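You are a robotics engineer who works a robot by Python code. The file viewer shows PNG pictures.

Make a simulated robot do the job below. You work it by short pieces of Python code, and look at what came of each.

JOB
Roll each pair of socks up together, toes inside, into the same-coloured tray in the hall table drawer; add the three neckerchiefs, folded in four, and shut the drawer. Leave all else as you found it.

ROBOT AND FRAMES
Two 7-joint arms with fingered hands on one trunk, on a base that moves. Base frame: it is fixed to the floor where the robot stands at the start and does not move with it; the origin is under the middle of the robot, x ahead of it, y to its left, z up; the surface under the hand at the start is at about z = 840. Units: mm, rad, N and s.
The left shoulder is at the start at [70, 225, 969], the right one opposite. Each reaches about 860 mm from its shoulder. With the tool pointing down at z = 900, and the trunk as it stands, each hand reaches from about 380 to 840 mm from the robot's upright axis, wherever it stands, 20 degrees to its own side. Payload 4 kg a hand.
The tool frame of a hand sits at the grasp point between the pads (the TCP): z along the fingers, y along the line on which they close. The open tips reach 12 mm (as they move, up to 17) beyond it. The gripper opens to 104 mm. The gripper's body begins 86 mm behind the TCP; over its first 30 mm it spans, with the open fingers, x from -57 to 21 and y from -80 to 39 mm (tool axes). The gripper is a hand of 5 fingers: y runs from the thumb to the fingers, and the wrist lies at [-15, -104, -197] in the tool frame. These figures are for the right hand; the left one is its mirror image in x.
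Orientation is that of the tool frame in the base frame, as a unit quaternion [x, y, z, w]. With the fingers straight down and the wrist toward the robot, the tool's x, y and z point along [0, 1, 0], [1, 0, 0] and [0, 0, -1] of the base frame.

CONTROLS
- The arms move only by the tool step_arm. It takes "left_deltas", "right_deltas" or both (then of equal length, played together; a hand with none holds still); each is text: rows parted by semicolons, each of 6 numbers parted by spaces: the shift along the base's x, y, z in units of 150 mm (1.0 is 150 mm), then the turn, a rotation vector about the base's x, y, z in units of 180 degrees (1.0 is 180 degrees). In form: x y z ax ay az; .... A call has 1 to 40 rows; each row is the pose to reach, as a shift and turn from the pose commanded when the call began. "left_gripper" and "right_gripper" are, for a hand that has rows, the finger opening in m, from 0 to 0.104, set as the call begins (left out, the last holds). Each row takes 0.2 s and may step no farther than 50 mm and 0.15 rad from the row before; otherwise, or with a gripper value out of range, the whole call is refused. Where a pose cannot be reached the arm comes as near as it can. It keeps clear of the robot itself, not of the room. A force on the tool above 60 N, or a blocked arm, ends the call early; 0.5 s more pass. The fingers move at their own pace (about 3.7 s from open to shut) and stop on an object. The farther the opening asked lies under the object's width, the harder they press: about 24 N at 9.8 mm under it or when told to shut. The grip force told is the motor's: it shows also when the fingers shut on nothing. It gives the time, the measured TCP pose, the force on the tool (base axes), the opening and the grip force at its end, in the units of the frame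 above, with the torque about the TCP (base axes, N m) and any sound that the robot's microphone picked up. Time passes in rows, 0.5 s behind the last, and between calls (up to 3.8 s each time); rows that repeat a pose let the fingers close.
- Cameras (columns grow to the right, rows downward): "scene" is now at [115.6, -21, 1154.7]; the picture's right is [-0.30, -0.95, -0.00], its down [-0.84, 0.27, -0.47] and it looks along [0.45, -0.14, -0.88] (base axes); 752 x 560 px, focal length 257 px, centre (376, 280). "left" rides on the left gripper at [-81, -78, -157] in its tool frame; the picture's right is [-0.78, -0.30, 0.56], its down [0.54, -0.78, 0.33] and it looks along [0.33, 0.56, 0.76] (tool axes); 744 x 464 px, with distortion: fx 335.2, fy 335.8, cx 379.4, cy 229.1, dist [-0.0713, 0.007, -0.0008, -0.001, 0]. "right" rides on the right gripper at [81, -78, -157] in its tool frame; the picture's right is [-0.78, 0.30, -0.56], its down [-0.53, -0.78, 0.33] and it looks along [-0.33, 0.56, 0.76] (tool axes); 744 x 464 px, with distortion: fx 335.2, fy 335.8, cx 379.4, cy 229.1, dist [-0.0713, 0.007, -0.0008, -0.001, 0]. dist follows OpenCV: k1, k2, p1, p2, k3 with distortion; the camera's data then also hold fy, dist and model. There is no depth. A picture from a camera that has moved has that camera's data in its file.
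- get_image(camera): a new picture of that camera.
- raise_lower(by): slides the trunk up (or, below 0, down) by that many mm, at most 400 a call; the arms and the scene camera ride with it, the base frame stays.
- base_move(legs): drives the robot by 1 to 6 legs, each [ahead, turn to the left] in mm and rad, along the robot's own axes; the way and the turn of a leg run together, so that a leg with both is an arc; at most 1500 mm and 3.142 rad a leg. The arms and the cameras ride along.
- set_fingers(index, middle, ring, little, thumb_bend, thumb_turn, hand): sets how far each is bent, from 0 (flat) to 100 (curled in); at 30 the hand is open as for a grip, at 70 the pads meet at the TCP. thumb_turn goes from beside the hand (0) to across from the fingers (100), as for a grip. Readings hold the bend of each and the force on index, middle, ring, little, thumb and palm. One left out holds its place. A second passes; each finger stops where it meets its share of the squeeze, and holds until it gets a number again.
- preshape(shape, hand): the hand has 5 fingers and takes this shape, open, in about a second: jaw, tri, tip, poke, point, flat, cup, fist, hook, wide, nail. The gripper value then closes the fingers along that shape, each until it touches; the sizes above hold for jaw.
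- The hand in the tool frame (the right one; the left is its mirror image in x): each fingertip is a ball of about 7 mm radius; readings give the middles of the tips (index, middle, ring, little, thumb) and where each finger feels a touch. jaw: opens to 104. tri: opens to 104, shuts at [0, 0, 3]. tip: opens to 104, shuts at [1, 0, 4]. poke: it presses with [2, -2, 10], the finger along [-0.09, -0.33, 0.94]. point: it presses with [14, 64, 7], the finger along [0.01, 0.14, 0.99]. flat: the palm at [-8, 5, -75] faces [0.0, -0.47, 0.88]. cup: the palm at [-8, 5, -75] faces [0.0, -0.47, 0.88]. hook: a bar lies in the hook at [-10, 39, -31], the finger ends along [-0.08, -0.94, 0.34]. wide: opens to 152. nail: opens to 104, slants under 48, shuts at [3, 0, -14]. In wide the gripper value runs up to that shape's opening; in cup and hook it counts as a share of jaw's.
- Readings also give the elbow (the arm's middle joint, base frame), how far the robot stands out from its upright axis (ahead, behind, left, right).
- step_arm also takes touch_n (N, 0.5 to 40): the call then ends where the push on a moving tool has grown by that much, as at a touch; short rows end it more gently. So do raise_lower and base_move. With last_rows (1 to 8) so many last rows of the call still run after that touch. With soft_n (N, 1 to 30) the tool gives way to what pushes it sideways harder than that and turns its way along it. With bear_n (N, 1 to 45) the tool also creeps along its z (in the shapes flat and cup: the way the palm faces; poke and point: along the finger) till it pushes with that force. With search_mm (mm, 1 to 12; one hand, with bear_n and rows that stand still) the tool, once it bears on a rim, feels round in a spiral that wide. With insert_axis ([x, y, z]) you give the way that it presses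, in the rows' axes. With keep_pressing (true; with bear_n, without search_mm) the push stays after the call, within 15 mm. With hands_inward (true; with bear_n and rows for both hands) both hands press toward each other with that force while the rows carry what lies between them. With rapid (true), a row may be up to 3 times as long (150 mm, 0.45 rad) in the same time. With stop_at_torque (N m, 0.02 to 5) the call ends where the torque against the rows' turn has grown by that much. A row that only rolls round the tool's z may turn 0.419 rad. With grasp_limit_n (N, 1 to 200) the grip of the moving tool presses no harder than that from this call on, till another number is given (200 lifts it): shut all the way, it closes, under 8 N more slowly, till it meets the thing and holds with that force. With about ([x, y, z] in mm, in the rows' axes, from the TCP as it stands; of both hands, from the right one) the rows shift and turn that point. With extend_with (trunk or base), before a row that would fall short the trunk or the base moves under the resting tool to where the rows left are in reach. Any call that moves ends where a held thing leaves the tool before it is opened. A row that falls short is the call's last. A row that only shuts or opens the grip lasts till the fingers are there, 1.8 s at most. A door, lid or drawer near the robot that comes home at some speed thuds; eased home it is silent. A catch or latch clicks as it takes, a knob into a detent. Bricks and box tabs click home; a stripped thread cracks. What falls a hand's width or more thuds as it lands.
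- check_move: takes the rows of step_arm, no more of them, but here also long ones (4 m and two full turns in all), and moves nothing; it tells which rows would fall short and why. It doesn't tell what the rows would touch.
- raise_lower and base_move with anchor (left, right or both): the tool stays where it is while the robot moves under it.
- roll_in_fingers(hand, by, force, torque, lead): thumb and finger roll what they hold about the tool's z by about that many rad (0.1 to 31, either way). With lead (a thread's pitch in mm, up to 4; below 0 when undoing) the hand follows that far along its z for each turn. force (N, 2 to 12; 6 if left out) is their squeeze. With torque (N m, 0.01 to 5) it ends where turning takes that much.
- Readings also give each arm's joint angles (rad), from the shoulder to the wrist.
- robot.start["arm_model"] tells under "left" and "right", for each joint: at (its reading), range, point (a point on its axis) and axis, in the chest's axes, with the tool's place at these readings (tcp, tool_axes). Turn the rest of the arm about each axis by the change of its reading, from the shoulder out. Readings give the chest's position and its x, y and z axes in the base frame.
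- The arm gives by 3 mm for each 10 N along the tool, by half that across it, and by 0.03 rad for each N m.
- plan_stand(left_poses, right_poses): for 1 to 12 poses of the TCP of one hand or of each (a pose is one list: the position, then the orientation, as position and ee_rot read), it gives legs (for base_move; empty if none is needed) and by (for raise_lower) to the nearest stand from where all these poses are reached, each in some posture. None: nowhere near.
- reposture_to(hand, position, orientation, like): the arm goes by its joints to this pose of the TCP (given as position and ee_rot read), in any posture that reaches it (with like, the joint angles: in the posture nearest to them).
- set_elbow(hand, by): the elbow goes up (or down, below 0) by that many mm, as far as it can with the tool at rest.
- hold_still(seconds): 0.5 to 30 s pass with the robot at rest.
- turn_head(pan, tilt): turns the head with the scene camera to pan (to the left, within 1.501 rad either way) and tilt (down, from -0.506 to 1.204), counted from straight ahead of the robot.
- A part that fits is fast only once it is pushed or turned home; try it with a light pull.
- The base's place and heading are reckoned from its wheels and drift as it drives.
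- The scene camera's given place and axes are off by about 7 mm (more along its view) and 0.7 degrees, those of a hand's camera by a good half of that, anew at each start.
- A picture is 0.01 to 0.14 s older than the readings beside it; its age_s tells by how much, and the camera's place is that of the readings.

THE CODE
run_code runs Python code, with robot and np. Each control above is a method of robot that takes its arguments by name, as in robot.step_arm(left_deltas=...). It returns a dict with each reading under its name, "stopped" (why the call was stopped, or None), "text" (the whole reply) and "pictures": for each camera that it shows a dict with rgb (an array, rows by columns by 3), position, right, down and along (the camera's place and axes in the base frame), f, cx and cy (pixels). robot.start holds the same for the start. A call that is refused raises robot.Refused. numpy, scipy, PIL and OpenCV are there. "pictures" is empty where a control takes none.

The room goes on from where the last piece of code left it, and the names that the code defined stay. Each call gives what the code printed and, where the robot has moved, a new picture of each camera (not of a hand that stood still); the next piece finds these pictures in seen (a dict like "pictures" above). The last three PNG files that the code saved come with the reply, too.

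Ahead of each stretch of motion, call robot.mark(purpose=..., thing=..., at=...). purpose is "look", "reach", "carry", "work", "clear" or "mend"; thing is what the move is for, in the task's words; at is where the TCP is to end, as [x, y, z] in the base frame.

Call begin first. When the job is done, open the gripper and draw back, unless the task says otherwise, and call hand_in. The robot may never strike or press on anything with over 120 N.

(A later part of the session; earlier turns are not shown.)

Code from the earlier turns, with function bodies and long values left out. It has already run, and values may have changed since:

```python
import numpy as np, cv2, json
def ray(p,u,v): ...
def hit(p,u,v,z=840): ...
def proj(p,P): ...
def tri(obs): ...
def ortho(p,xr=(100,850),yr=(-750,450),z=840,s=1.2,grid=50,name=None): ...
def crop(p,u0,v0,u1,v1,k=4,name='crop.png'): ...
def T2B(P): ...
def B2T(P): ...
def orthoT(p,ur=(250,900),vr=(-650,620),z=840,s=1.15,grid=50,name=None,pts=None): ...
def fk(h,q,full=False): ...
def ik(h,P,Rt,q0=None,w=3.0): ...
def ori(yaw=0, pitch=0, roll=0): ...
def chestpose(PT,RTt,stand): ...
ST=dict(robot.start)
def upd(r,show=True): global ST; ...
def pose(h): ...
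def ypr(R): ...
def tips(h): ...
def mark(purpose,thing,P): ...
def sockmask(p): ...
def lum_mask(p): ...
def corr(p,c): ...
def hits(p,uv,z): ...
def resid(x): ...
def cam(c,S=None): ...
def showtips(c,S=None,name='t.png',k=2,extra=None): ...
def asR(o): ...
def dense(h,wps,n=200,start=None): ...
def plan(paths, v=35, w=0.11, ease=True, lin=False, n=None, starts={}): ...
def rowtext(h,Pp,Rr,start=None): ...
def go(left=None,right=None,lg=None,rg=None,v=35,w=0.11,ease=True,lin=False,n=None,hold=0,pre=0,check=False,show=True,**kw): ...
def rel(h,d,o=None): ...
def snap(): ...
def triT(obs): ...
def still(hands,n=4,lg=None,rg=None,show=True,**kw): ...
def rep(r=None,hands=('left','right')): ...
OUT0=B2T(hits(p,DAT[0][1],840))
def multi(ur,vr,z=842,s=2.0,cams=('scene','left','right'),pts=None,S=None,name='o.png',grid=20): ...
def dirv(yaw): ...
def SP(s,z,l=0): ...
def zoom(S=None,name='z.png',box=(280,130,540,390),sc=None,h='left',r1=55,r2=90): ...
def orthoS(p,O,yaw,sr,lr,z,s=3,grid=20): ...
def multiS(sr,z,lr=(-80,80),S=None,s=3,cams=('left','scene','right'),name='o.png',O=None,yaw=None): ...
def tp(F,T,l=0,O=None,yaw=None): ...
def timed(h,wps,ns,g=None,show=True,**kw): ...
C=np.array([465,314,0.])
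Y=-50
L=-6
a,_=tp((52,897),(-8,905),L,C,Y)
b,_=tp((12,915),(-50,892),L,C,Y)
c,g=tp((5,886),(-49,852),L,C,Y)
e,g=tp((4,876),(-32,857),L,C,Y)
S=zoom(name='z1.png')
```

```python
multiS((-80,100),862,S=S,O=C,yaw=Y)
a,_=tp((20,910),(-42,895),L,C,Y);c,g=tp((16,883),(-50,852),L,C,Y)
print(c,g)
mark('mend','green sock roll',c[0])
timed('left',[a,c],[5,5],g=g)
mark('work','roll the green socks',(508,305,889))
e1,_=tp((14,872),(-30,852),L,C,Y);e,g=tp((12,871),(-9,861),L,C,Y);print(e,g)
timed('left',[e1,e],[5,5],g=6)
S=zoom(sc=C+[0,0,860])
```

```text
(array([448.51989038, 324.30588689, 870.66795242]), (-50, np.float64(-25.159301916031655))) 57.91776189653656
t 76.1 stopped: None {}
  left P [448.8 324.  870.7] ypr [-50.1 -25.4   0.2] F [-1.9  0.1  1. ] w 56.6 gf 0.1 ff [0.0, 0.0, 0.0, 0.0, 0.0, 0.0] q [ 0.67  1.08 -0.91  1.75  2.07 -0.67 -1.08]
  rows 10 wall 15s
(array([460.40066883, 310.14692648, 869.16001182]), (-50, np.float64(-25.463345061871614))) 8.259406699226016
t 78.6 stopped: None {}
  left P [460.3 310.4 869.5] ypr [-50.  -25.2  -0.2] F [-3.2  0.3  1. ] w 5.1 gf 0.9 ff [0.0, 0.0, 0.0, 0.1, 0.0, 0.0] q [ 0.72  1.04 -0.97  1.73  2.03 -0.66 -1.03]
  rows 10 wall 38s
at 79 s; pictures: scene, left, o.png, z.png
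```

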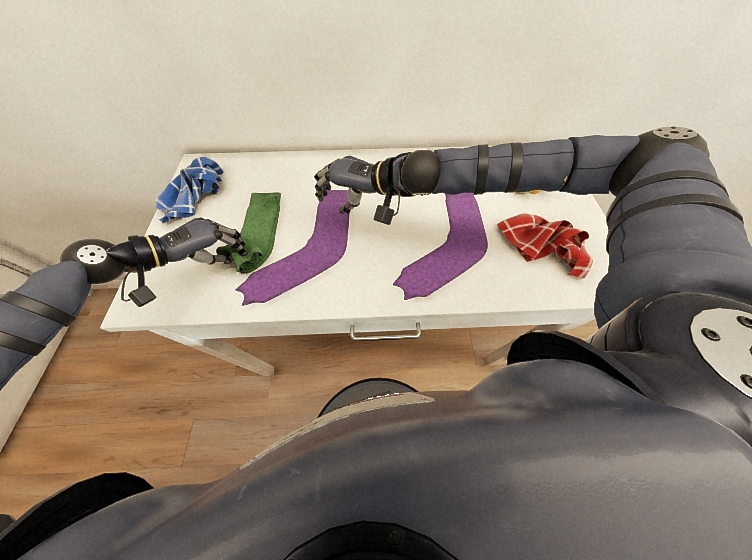

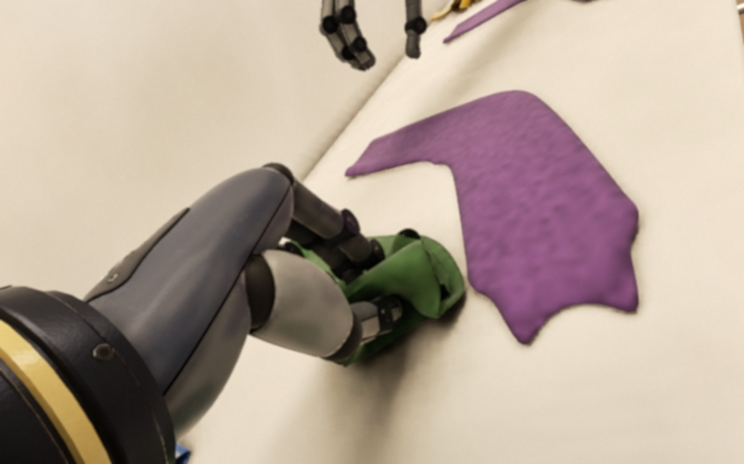

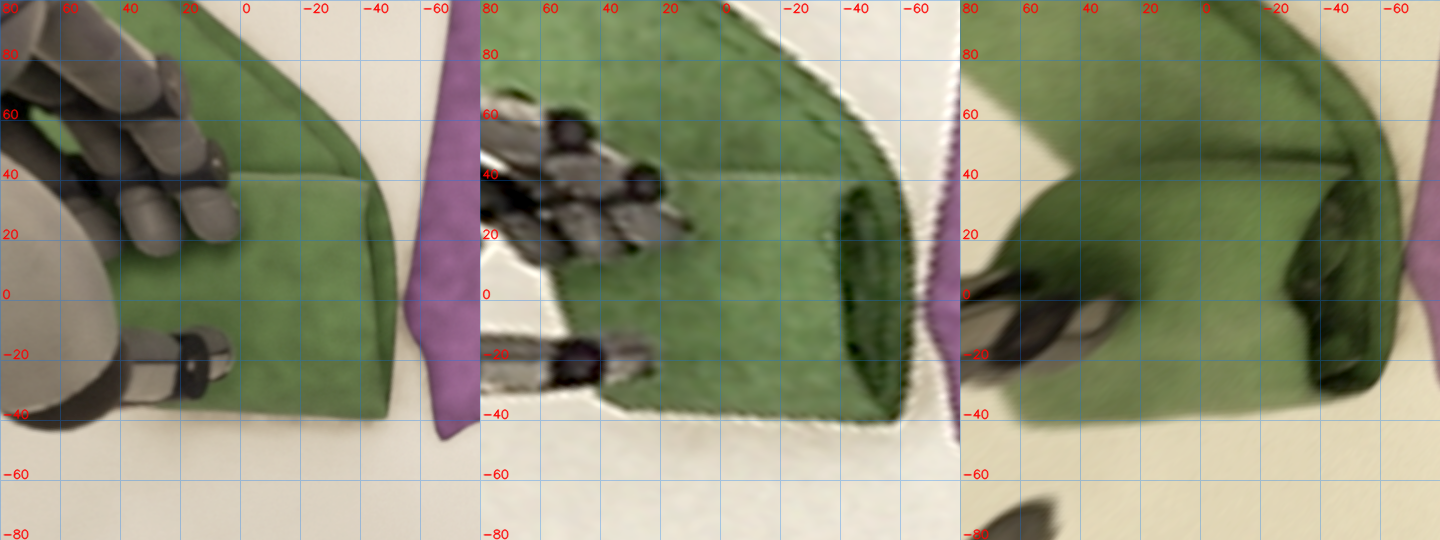

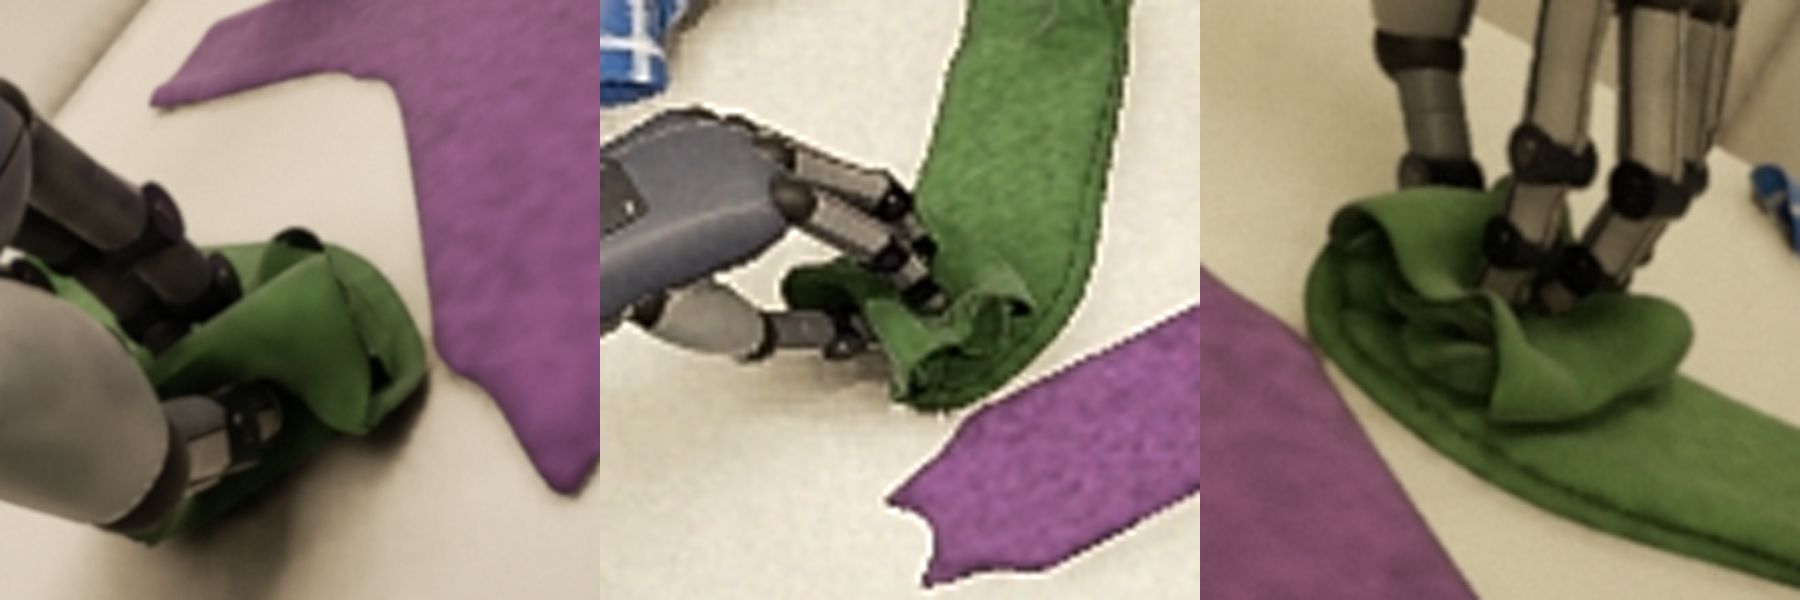

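```python
go(left=[((467,306,886),(-45,-2)),((482,304,897),(-35,22))],v=12,w=0.1,lg=2)
S=zoom(name='z1.png')
if ST['stopped'] is None:
    go(left=[((503,303,896),(-22,43)),((522,301,890),(-13,52))],v=12,w=0.1)
    S=zoom()
```

```text
t 81.2 stopped: None {}
  left P [482.  303.7 897.1] ypr [-35.2  22.1  -0. ] F [ 0.1 -0.1  0. ] w 0.0 gf 24.6 ff [0.1, 0.1, 0.0, 0.0, 0.0, 0.0] q [ 1.31  0.69 -1.34  1.6   1.37 -1.37  0.  ]
  rows 11 wall 43s
t 83.5 stopped: None {}
  left P [522.2 300.8 889.4] ypr [-12.3  52.    0.6] F [ 1.9 -0.5  0.9] w 0.0 gf 24.2 ff [0.1, 0.1, 0.0, 0.0, 0.0, 0.0] q [ 1.41  0.18 -1.46  0.72  1.41 -1.76  0.05]
  rows 9 wall 35s
at 84 s; pictures: scene, left, z1.png, z.png
```

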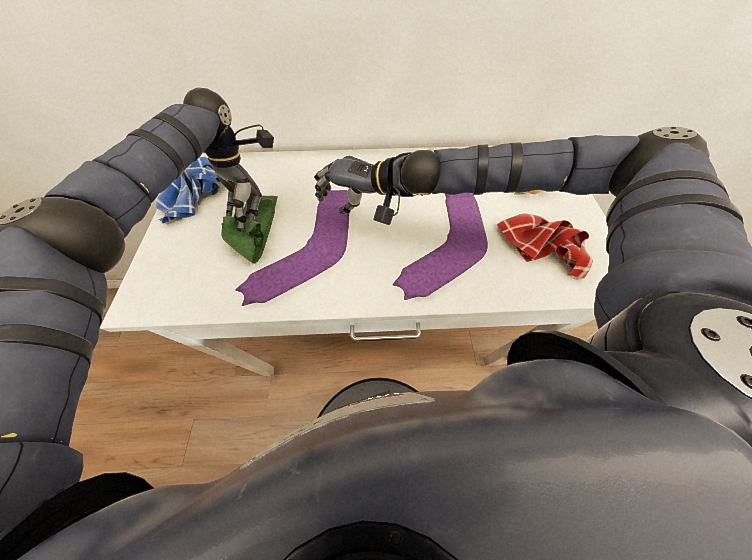

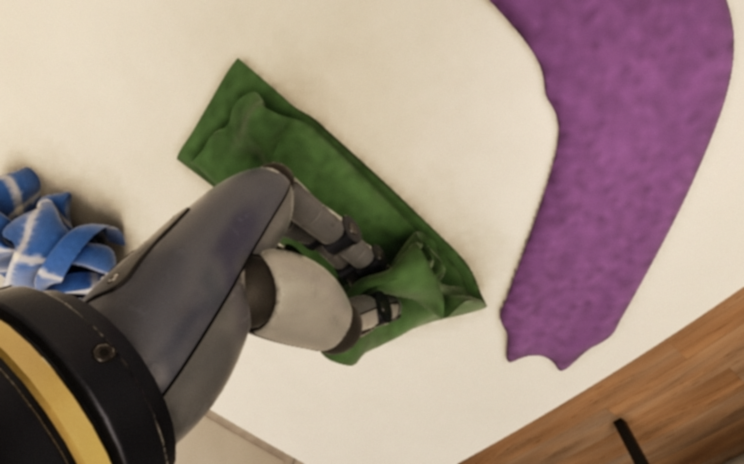

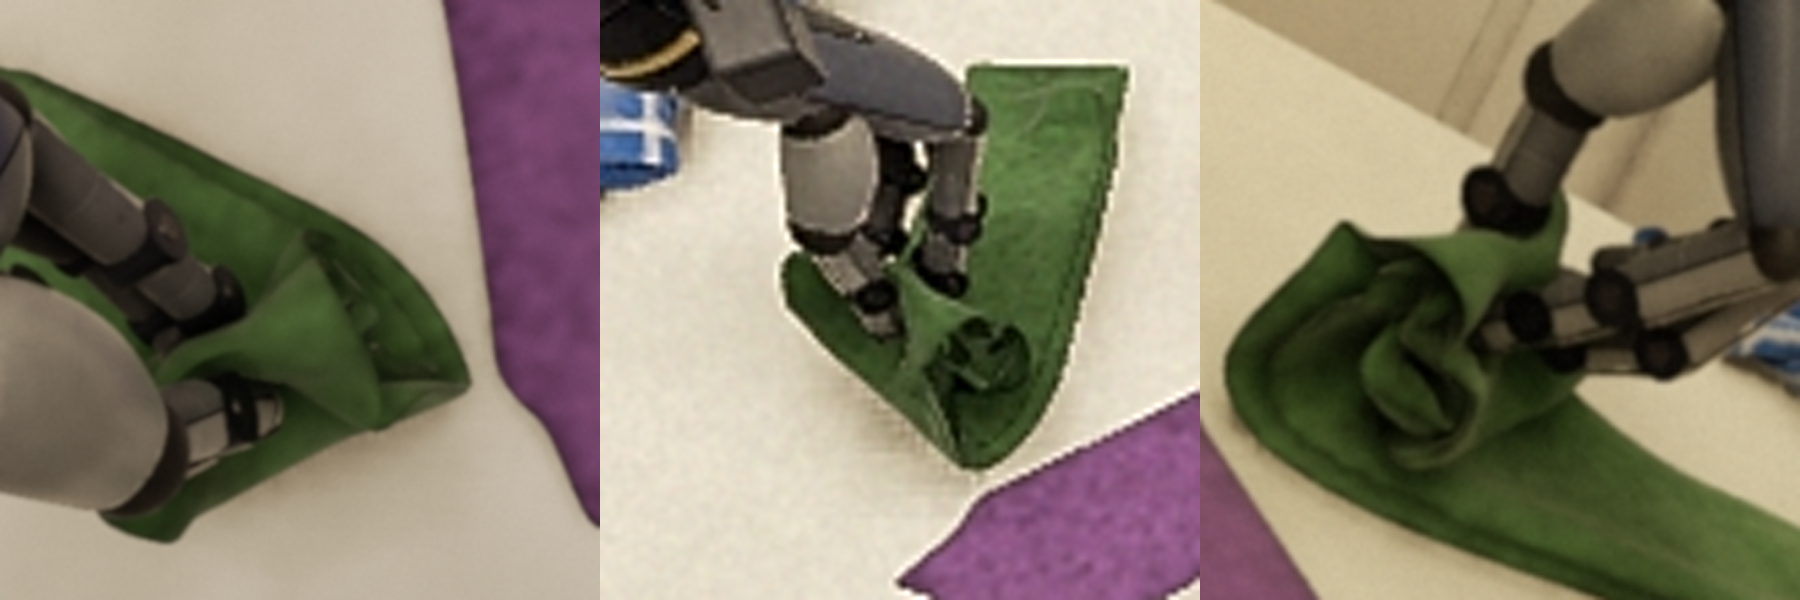

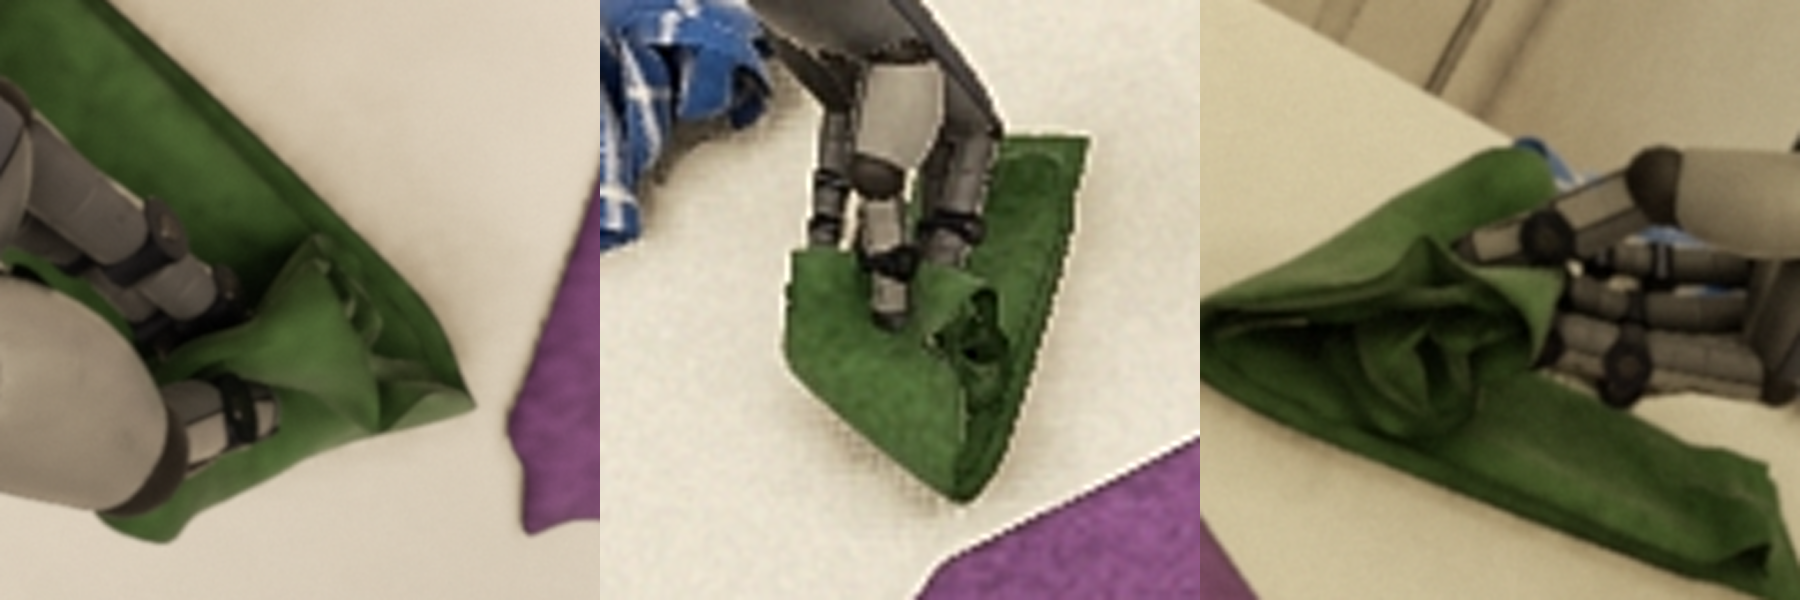

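```python
Y2=-12;O2=pose('left')[0].copy()
a,_=tp((18,870),(0,893),0,O2,Y2);b,g=tp((52,866),(8,893),0,O2,Y2);c,_=tp((55,905),(0,910),0,O2,Y2)
mark('clear','green sock roll',c[0])
timed('left',[a,b,c],[4,4,4],g=40)
S=zoom(sc=O2*[1,1,0]+[0,0,865]);multi((420,700),(210,400),z=862,s=3,S=S)
```

```text
t 86.5 stopped: None {}
  left P [549.4 295.4 911.9] ypr [-12.3   4.5  -0.2] F [ 1.2 -0.6  0.9] w 40.6 gf 0.1 ff [0.0, 0.1, 0.0, 0.0, 0.0, 0.0] q [ 1.29  0.7  -1.33  1.62  1.12 -1.12  0.46]
  rows 12 wall 27s
at 86 s; pictures: scene, left, z.png, o.png
```

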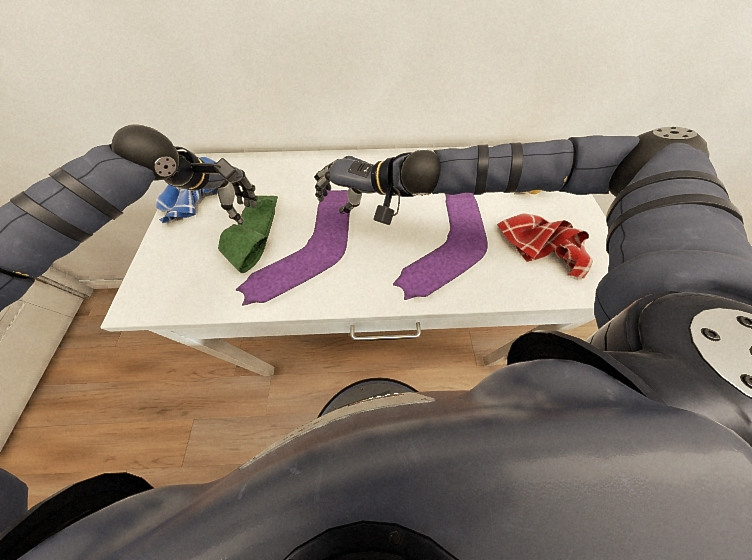

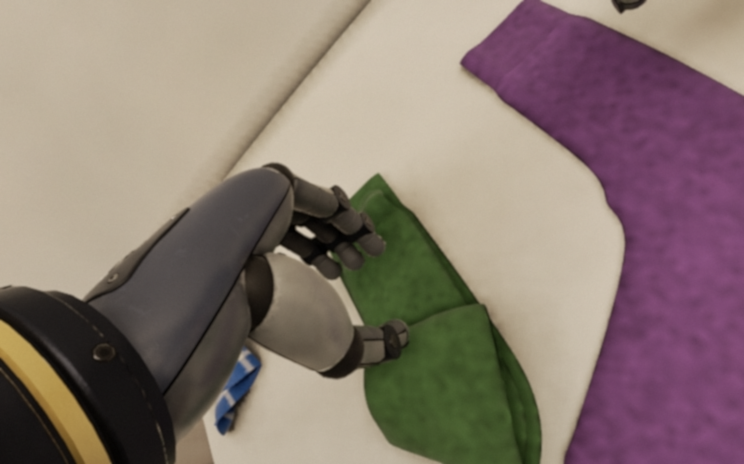

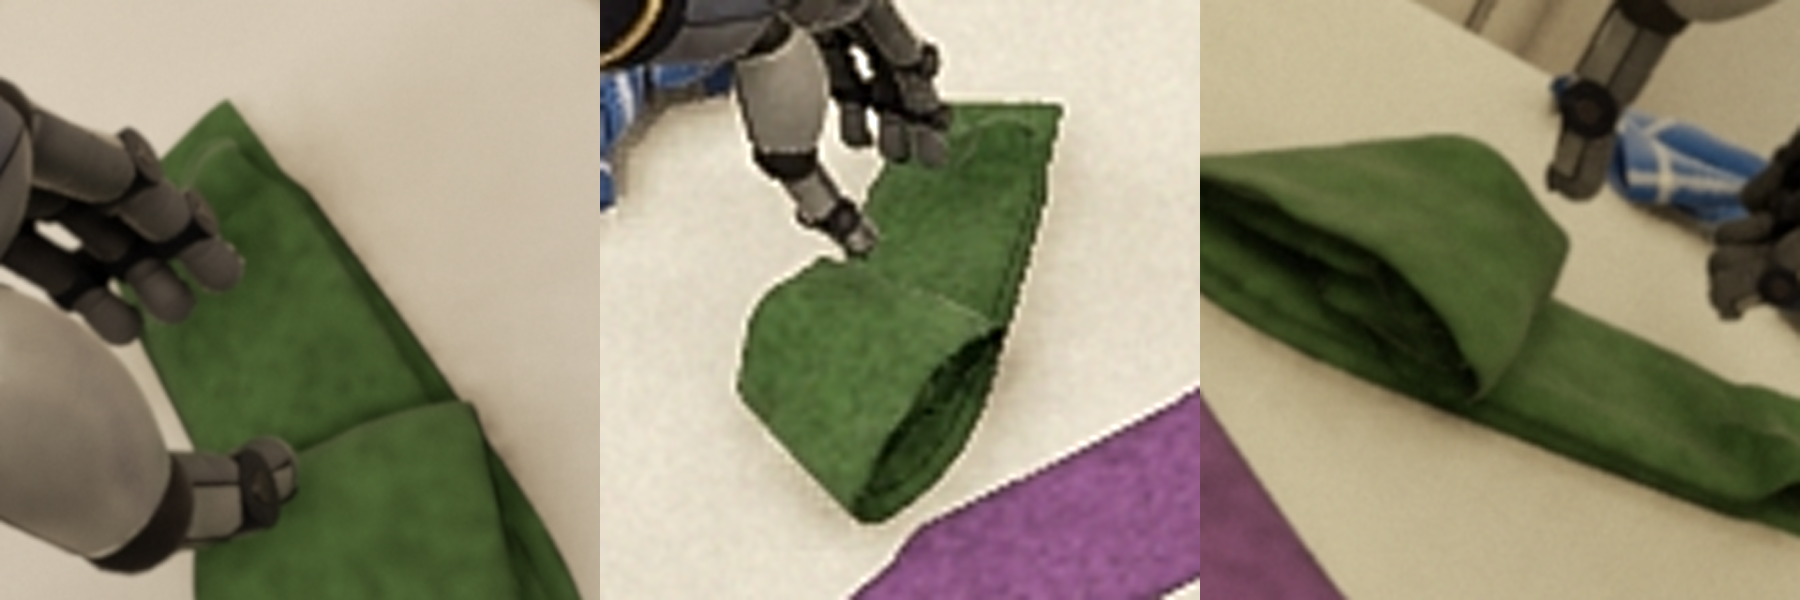

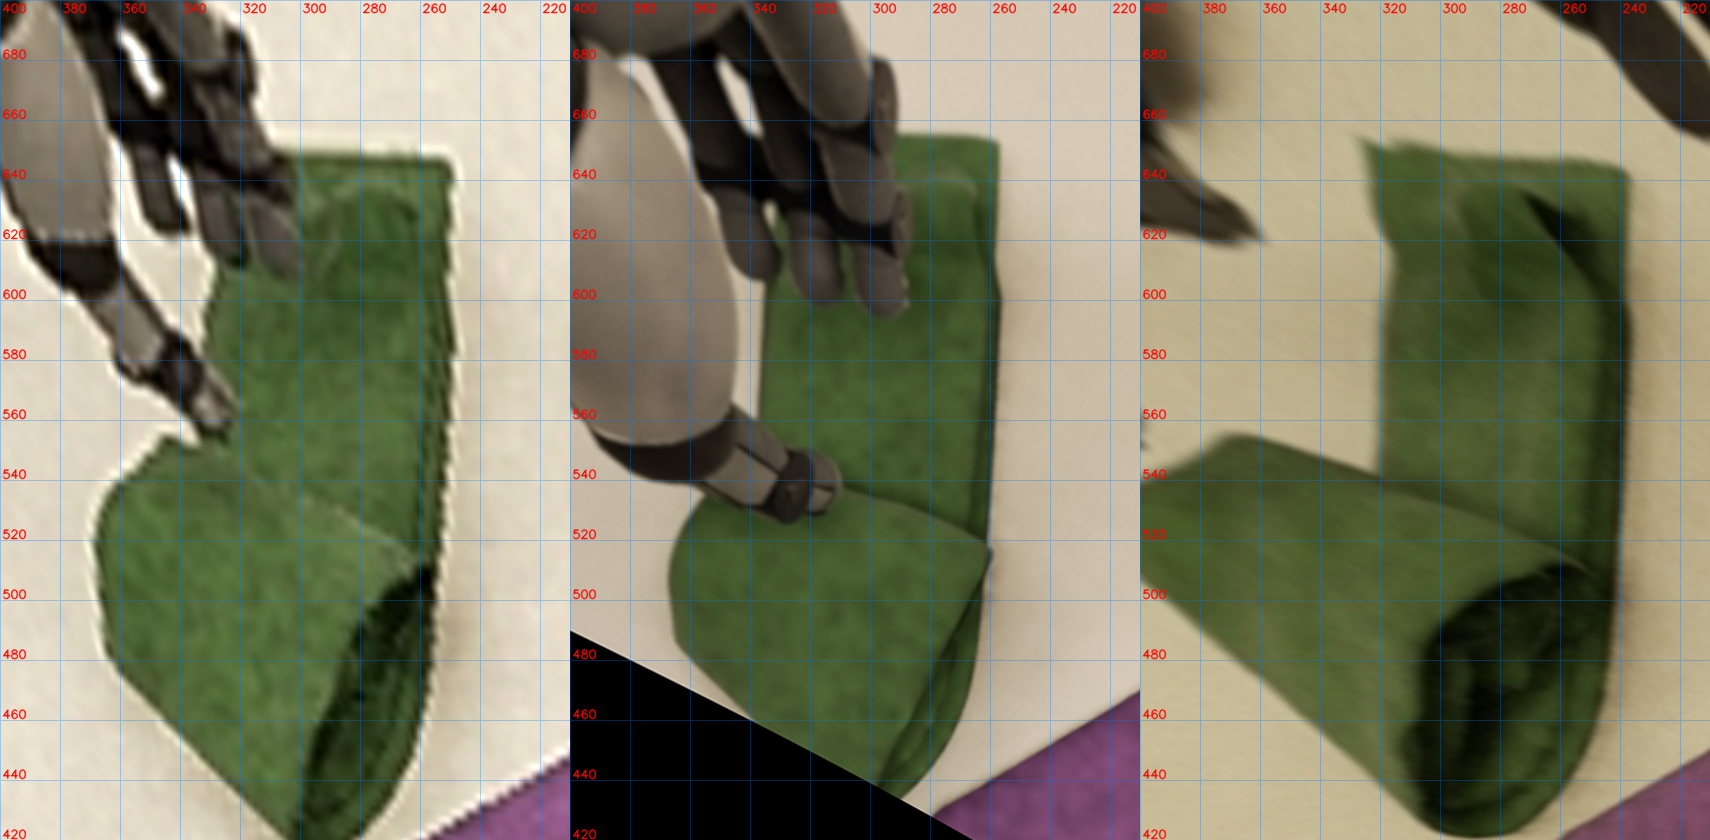

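```python
def grab(C,Y,L,sf,st,zf,gw=3,zp=872,n0=(5,5),look=True,purpose='reach',thing='sock roll'):
    a,_=tp((sf+2,zf+30),(st+6,zf+12),L,C,Y);c,g=tp((sf,zf),(st,852),L,C,Y)
    mark(purpose,thing,c[0])
    timed('left',[a,c],list(n0),g=g)
    if look: zoom(sc=C+[0,0,860],name='z1.png')
    return g
C=np.array([492,316,0.]);Y=-33;L=-6
g=grab(C,Y,L,22,-54,884,n0=(6,5),thing='green sock roll')
mark('work','roll the green socks',(520,300,895))
e1,_=tp((19,873),(-30,852),L,C,Y);e,g=tp((14,874),(-9,863),L,C,Y);print(e,g)
timed('left',[e1,e],[6,6],g=4)
S=zoom(sc=C+[0,0,860])
```

```text
t 89.0 stopped: None {}
  left P [473.6 321.1 870.1] ypr [-33.1 -22.2   0. ] F [-2.2  1.   1.5] w 67.5 gf 0.0 ff [0.0, 0.0, 0.1, 0.0, 0.0, 0.1] q [ 0.96  1.13 -1.3   1.87  1.48 -0.35 -0.28]
  rows 11 wall 6s
(array([489.56237062, 310.42883527, 871.65746978]), (-33, np.float64(-25.559965171823812))) 10.495097567963924
t 91.9 stopped: None {}
  left P [489.7 310.  872.1] ypr [-32.7 -25.5   0.2] F [-2.2  1.2  0. ] w 7.0 gf 7.9 ff [0.1, 0.0, 0.1, 0.0, 0.0, 0.0] q [ 0.94  1.09 -1.29  1.85  1.44 -0.29 -0.26]
  rows 12 wall 36s
at 92 s; pictures: scene, left, z1.png, z.png
```

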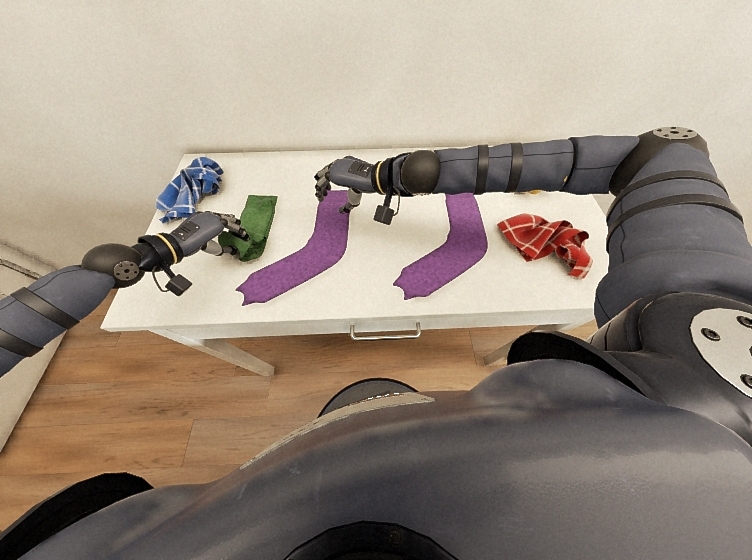

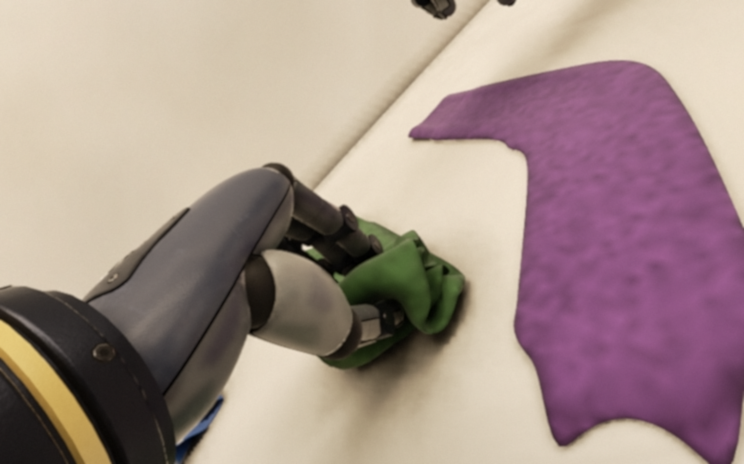

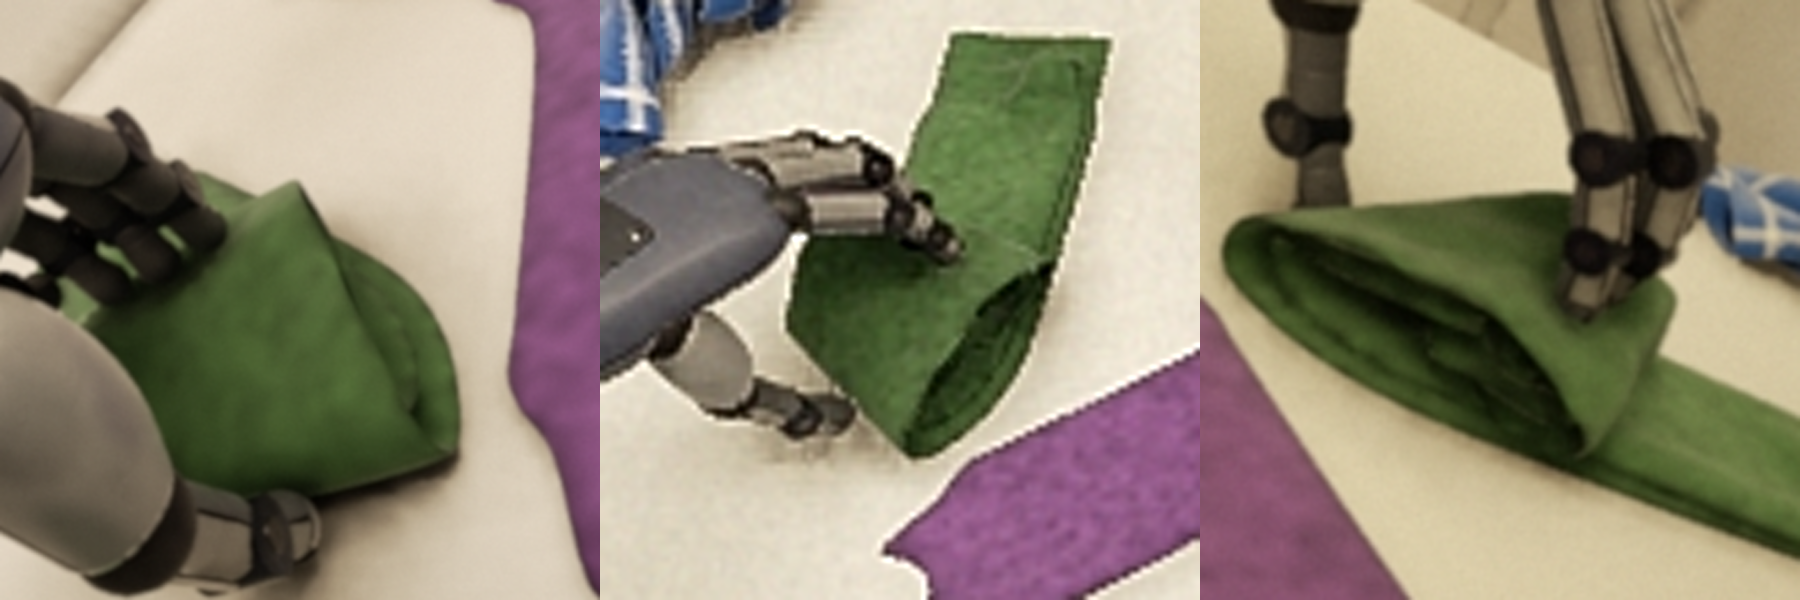

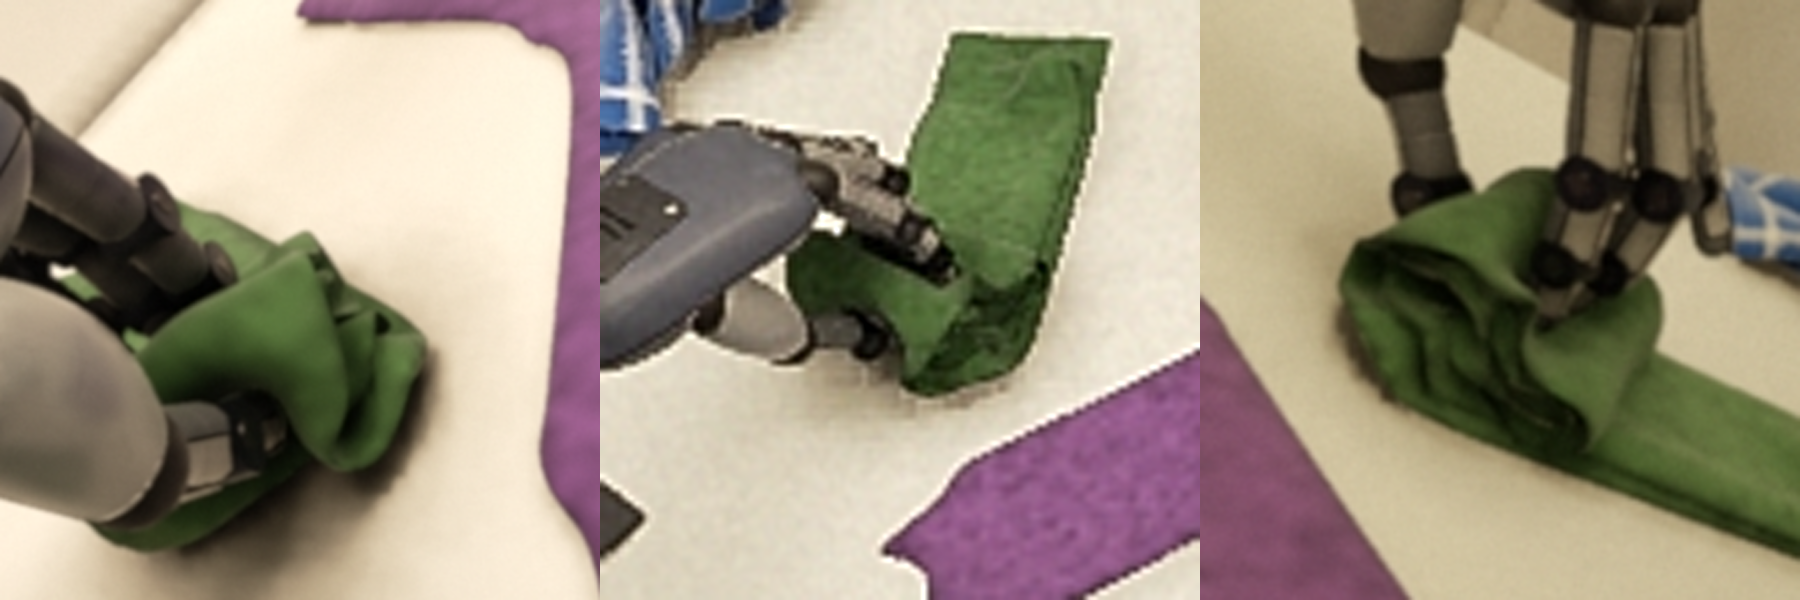

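```python
W=[((489,310,890),(-27,-2)),((490,310,902),(-18,25)),((498,309,901),(-10,49)),((510,308,893),(-6,60))]
go(left=W,v=12,w=0.11,check=True)
go(left=W,v=12,w=0.11,lg=1)
S=zoom(r2=110)
```

```text
every row is in reach
left fingertips at the last pose, as now bent (base frame): [[572.0, 158.0, 881.0], [578.0, 174.0, 882.0], [587.0, 187.0, 884.0], [618.0, 193.0, 862.0], [562.0, 167.0, 905.0]]
t 95.7 stopped: None {}
  left P [510.1 308.3 893. ] ypr [-6.2 59.7 -0.5] F [ 2.5 -1.   0.5] w 2.0 gf 24.1 ff [0.1, 0.0, 0.0, 0.1, 0.1, 0.1] q [ 1.42  0.1  -1.51  0.49  1.47 -1.86  0.03]
  rows 16 wall 69s
at 96 s; pictures: scene, left, z.png
```

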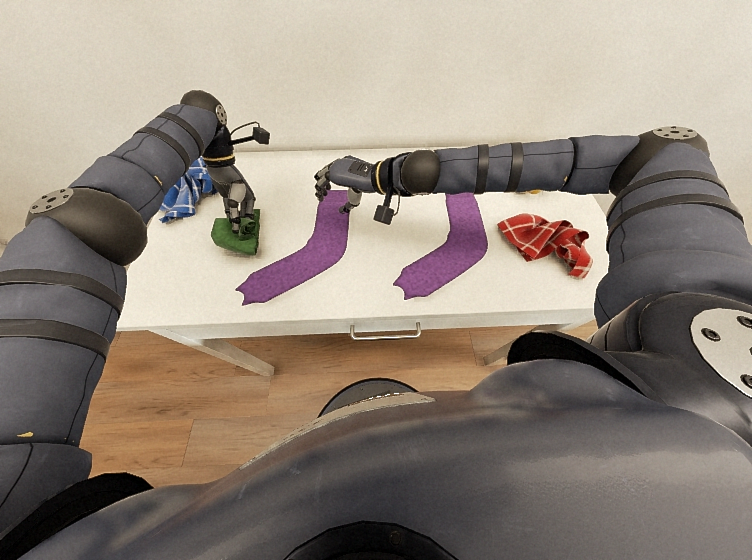

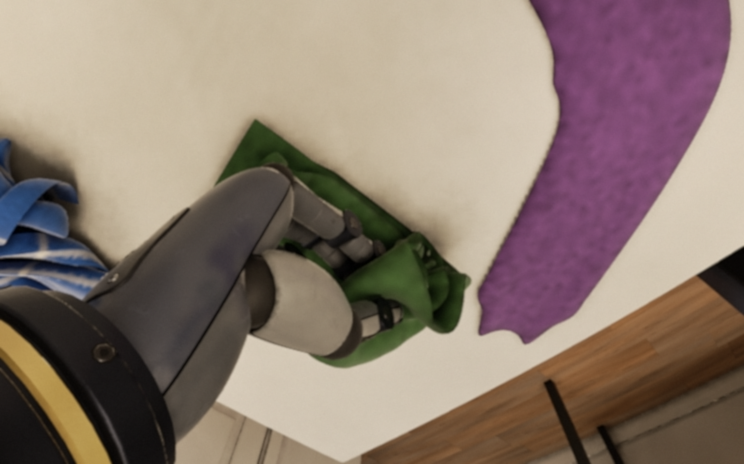

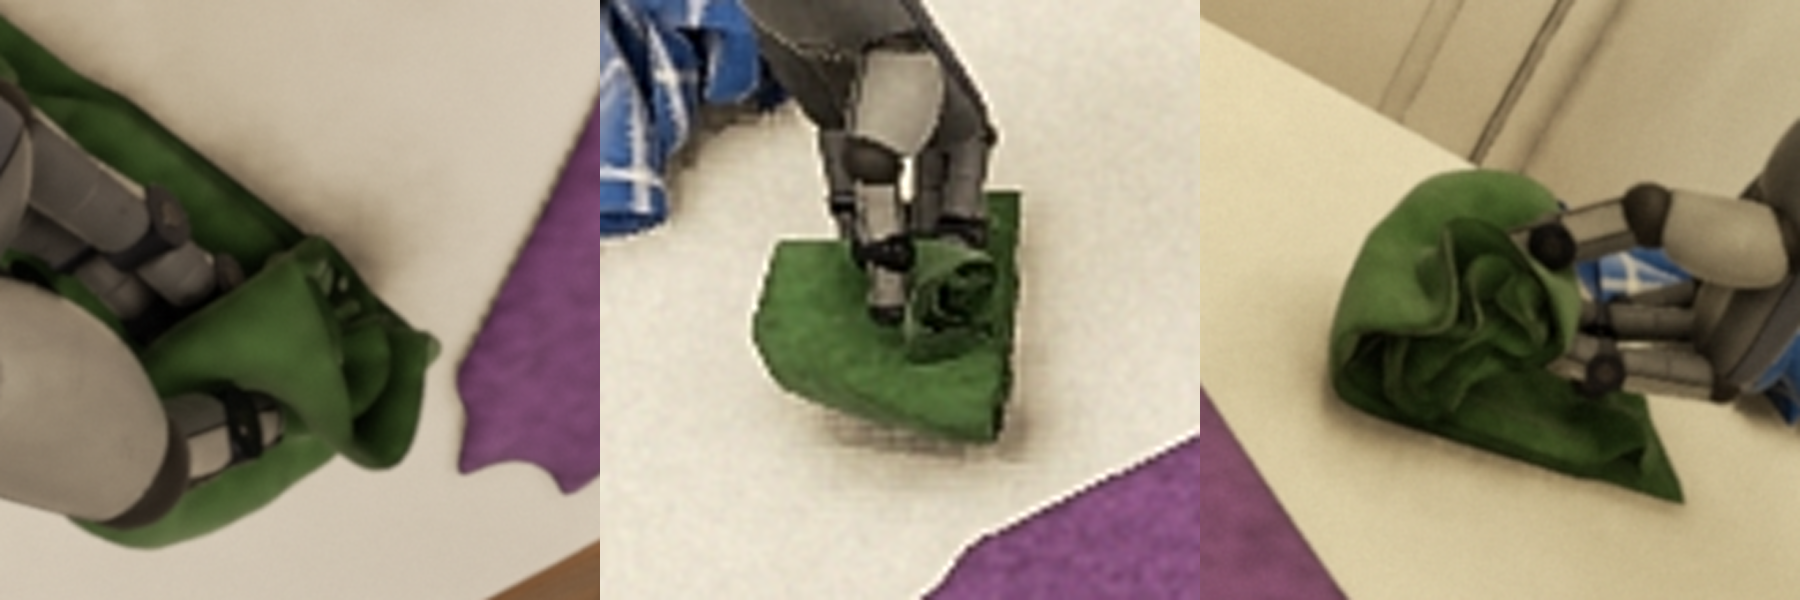

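```python
def release(Y2,fw=10):
    O2=pose('left')[0].copy()
    a,_=tp((14+fw,870),(fw-3,895),0,O2,Y2);b,g=tp((48+fw,866),(fw+6,896),0,O2,Y2);c,_=tp((52+fw,912),(fw,915),0,O2,Y2)
    mark('clear','sock roll',c[0])
    timed('left',[a,b,c],[4,4,4],g=40)
go(left=[((525,307,886),(-5,56))],v=8,ease=False)
release(-5,6)
S=zoom(sc=np.array([515,310,865]));multi((420,660),(220,410),z=865,s=3,S=S)
```

```text
t 96.7 stopped: None {}
  left P [525.6 306.3 886.1] ypr [-4.9 56.2  0.2] F [ 3.7 -0.4  0.5] w 2.0 gf 23.6 ff [0.0, 0.0, 0.1, 0.0, 0.0, 0.0] q [ 1.42  0.07 -1.5   0.44  1.45 -1.79  0.02]
  rows 3 wall 16s
t 98.0 stopped: None {'left hand out of reach, approached as far as the arm can': 'row 4 (row 4: joint 4 at its end (1 is at the shoulder); short by 5.0 mm and 0.0 rad)'}
  left P [534.6 306.  884.7] ypr [-5.  55.7 -0. ] F [ 2.5 -1.5  1.2] w 42.1 gf 0.1 ff [0.0, 0.0, 0.0, 0.1, 0.0, 0.1] q [ 1.43 -0.11 -1.54  0.07  1.46 -1.76 -0.17]
  rows 12 wall 18s
at 98 s; pictures: scene, left, z.png, o.png
```

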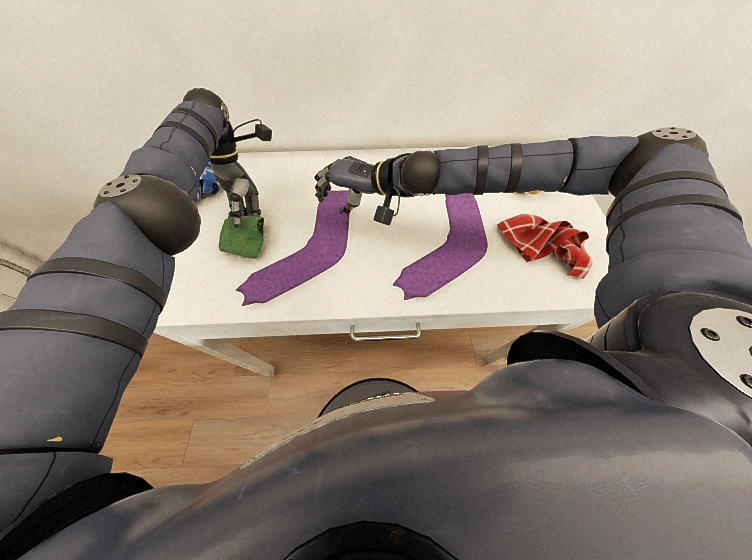

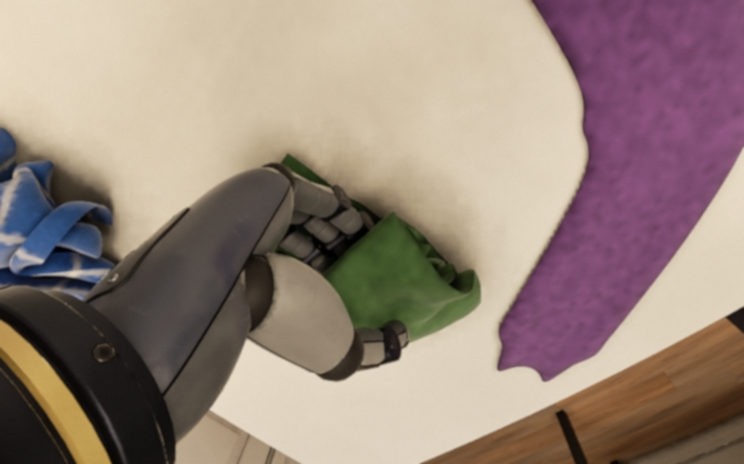

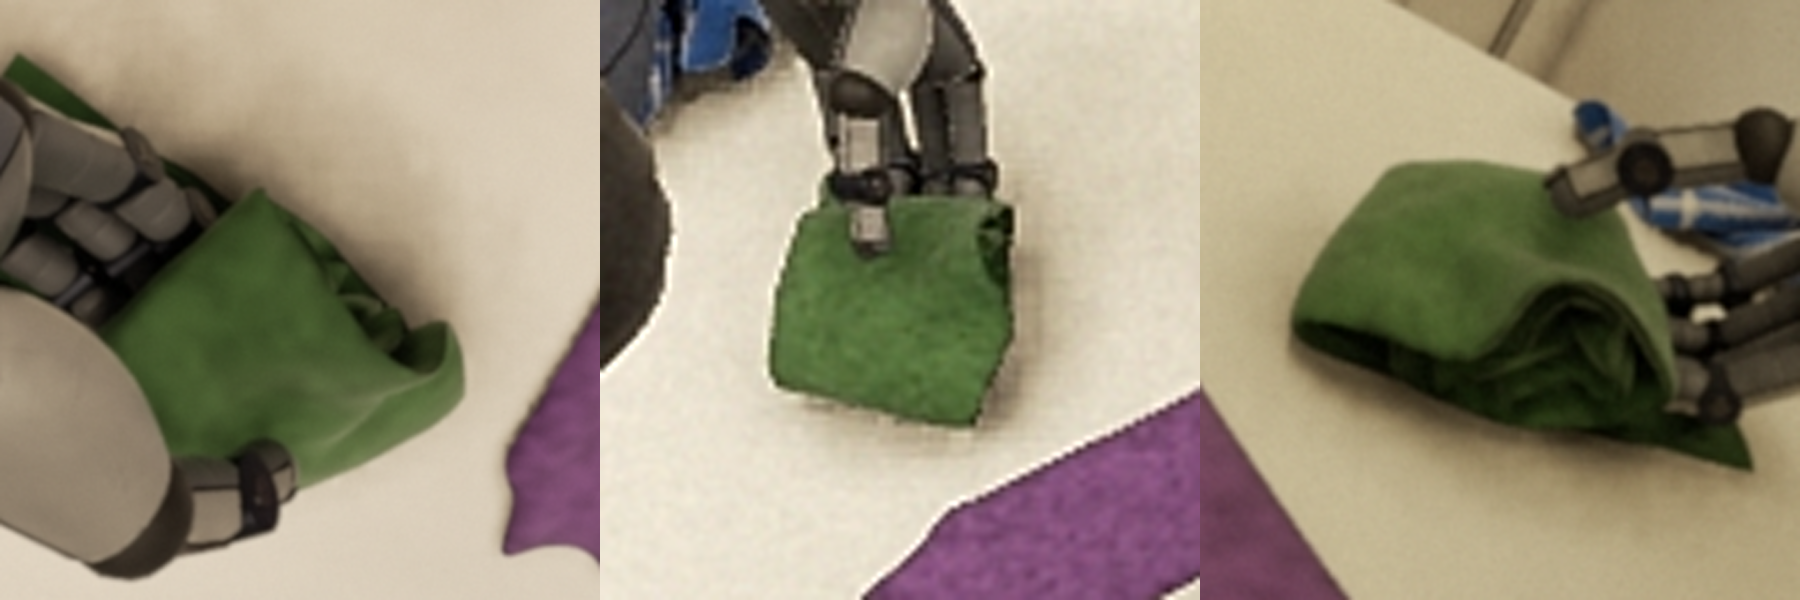

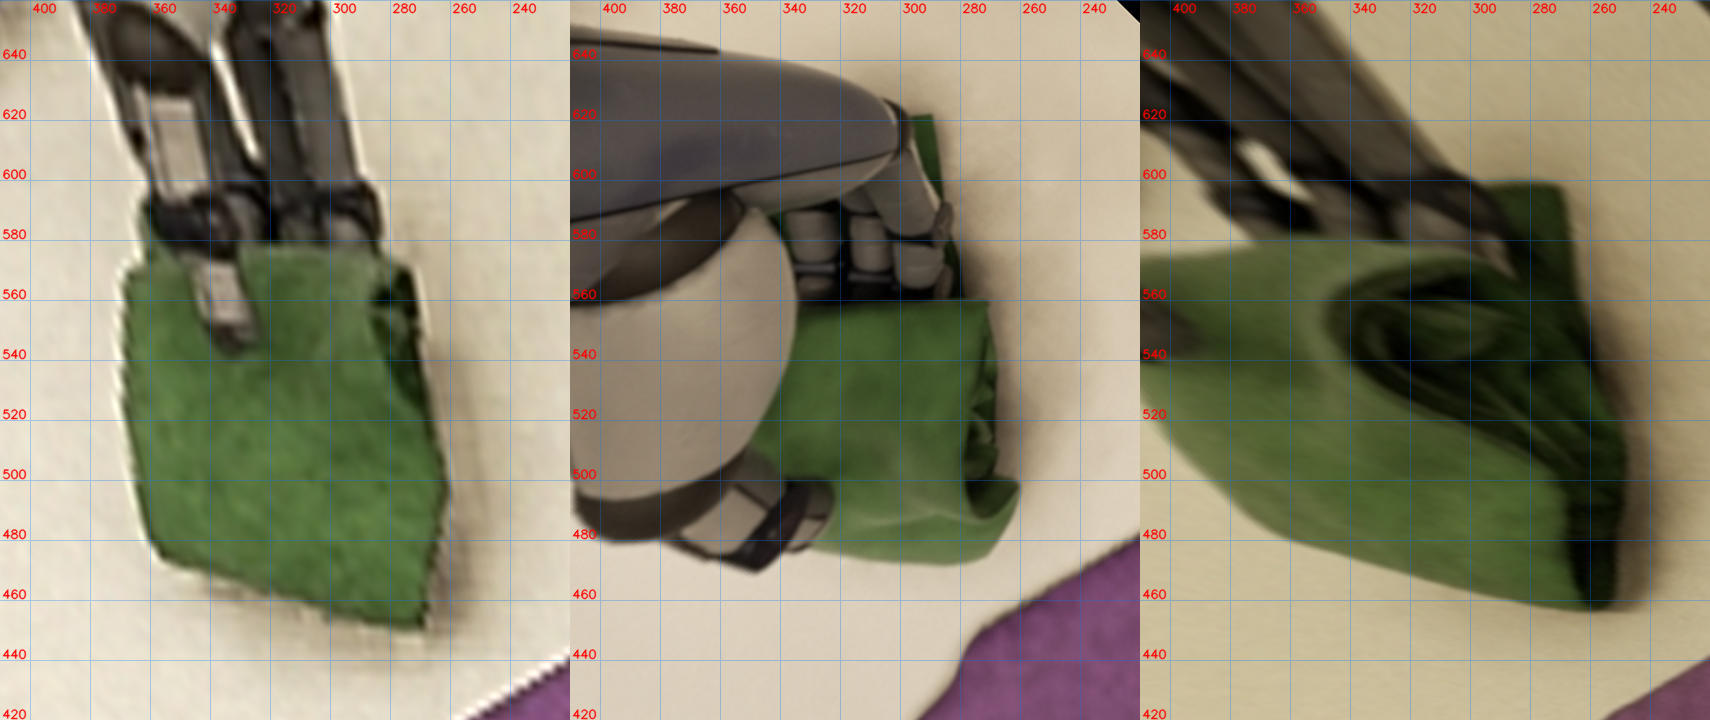

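```python
Y2=-5;O2=pose('left')[0].copy()
b,g=tp((43,866),(-4,898),0,O2,Y2);c,_=tp((48,915),(-7,918),0,O2,Y2)
go(left=[b,c],check=True)
timed('left',[b,c],[4,5])
S=zoom(sc=np.array([515,310,865]));multi((420,660),(220,410),z=865,s=3,S=S)
```

```text
every row is in reach
left fingertips at the last pose, as now bent (base frame): [[638.0, 134.0, 915.0], [645.0, 149.0, 915.0], [651.0, 164.0, 919.0], [659.0, 178.0, 931.0], [589.0, 158.0, 920.0]]
t 101.3 stopped: None {}
  left P [554.8 304.2 921.1] ypr [-4.9  2.9  0.3] F [ 0.   1.  -0.4] w 41.7 gf 0.1 ff [0.0, 0.1, 0.1, 0.1, 0.0, 0.0] q [ 1.35  0.72 -1.4   1.65  1.06 -1.11  0.64]
  rows 9 wall 24s
at 101 s; pictures: scene, left, z.png, o.png
```

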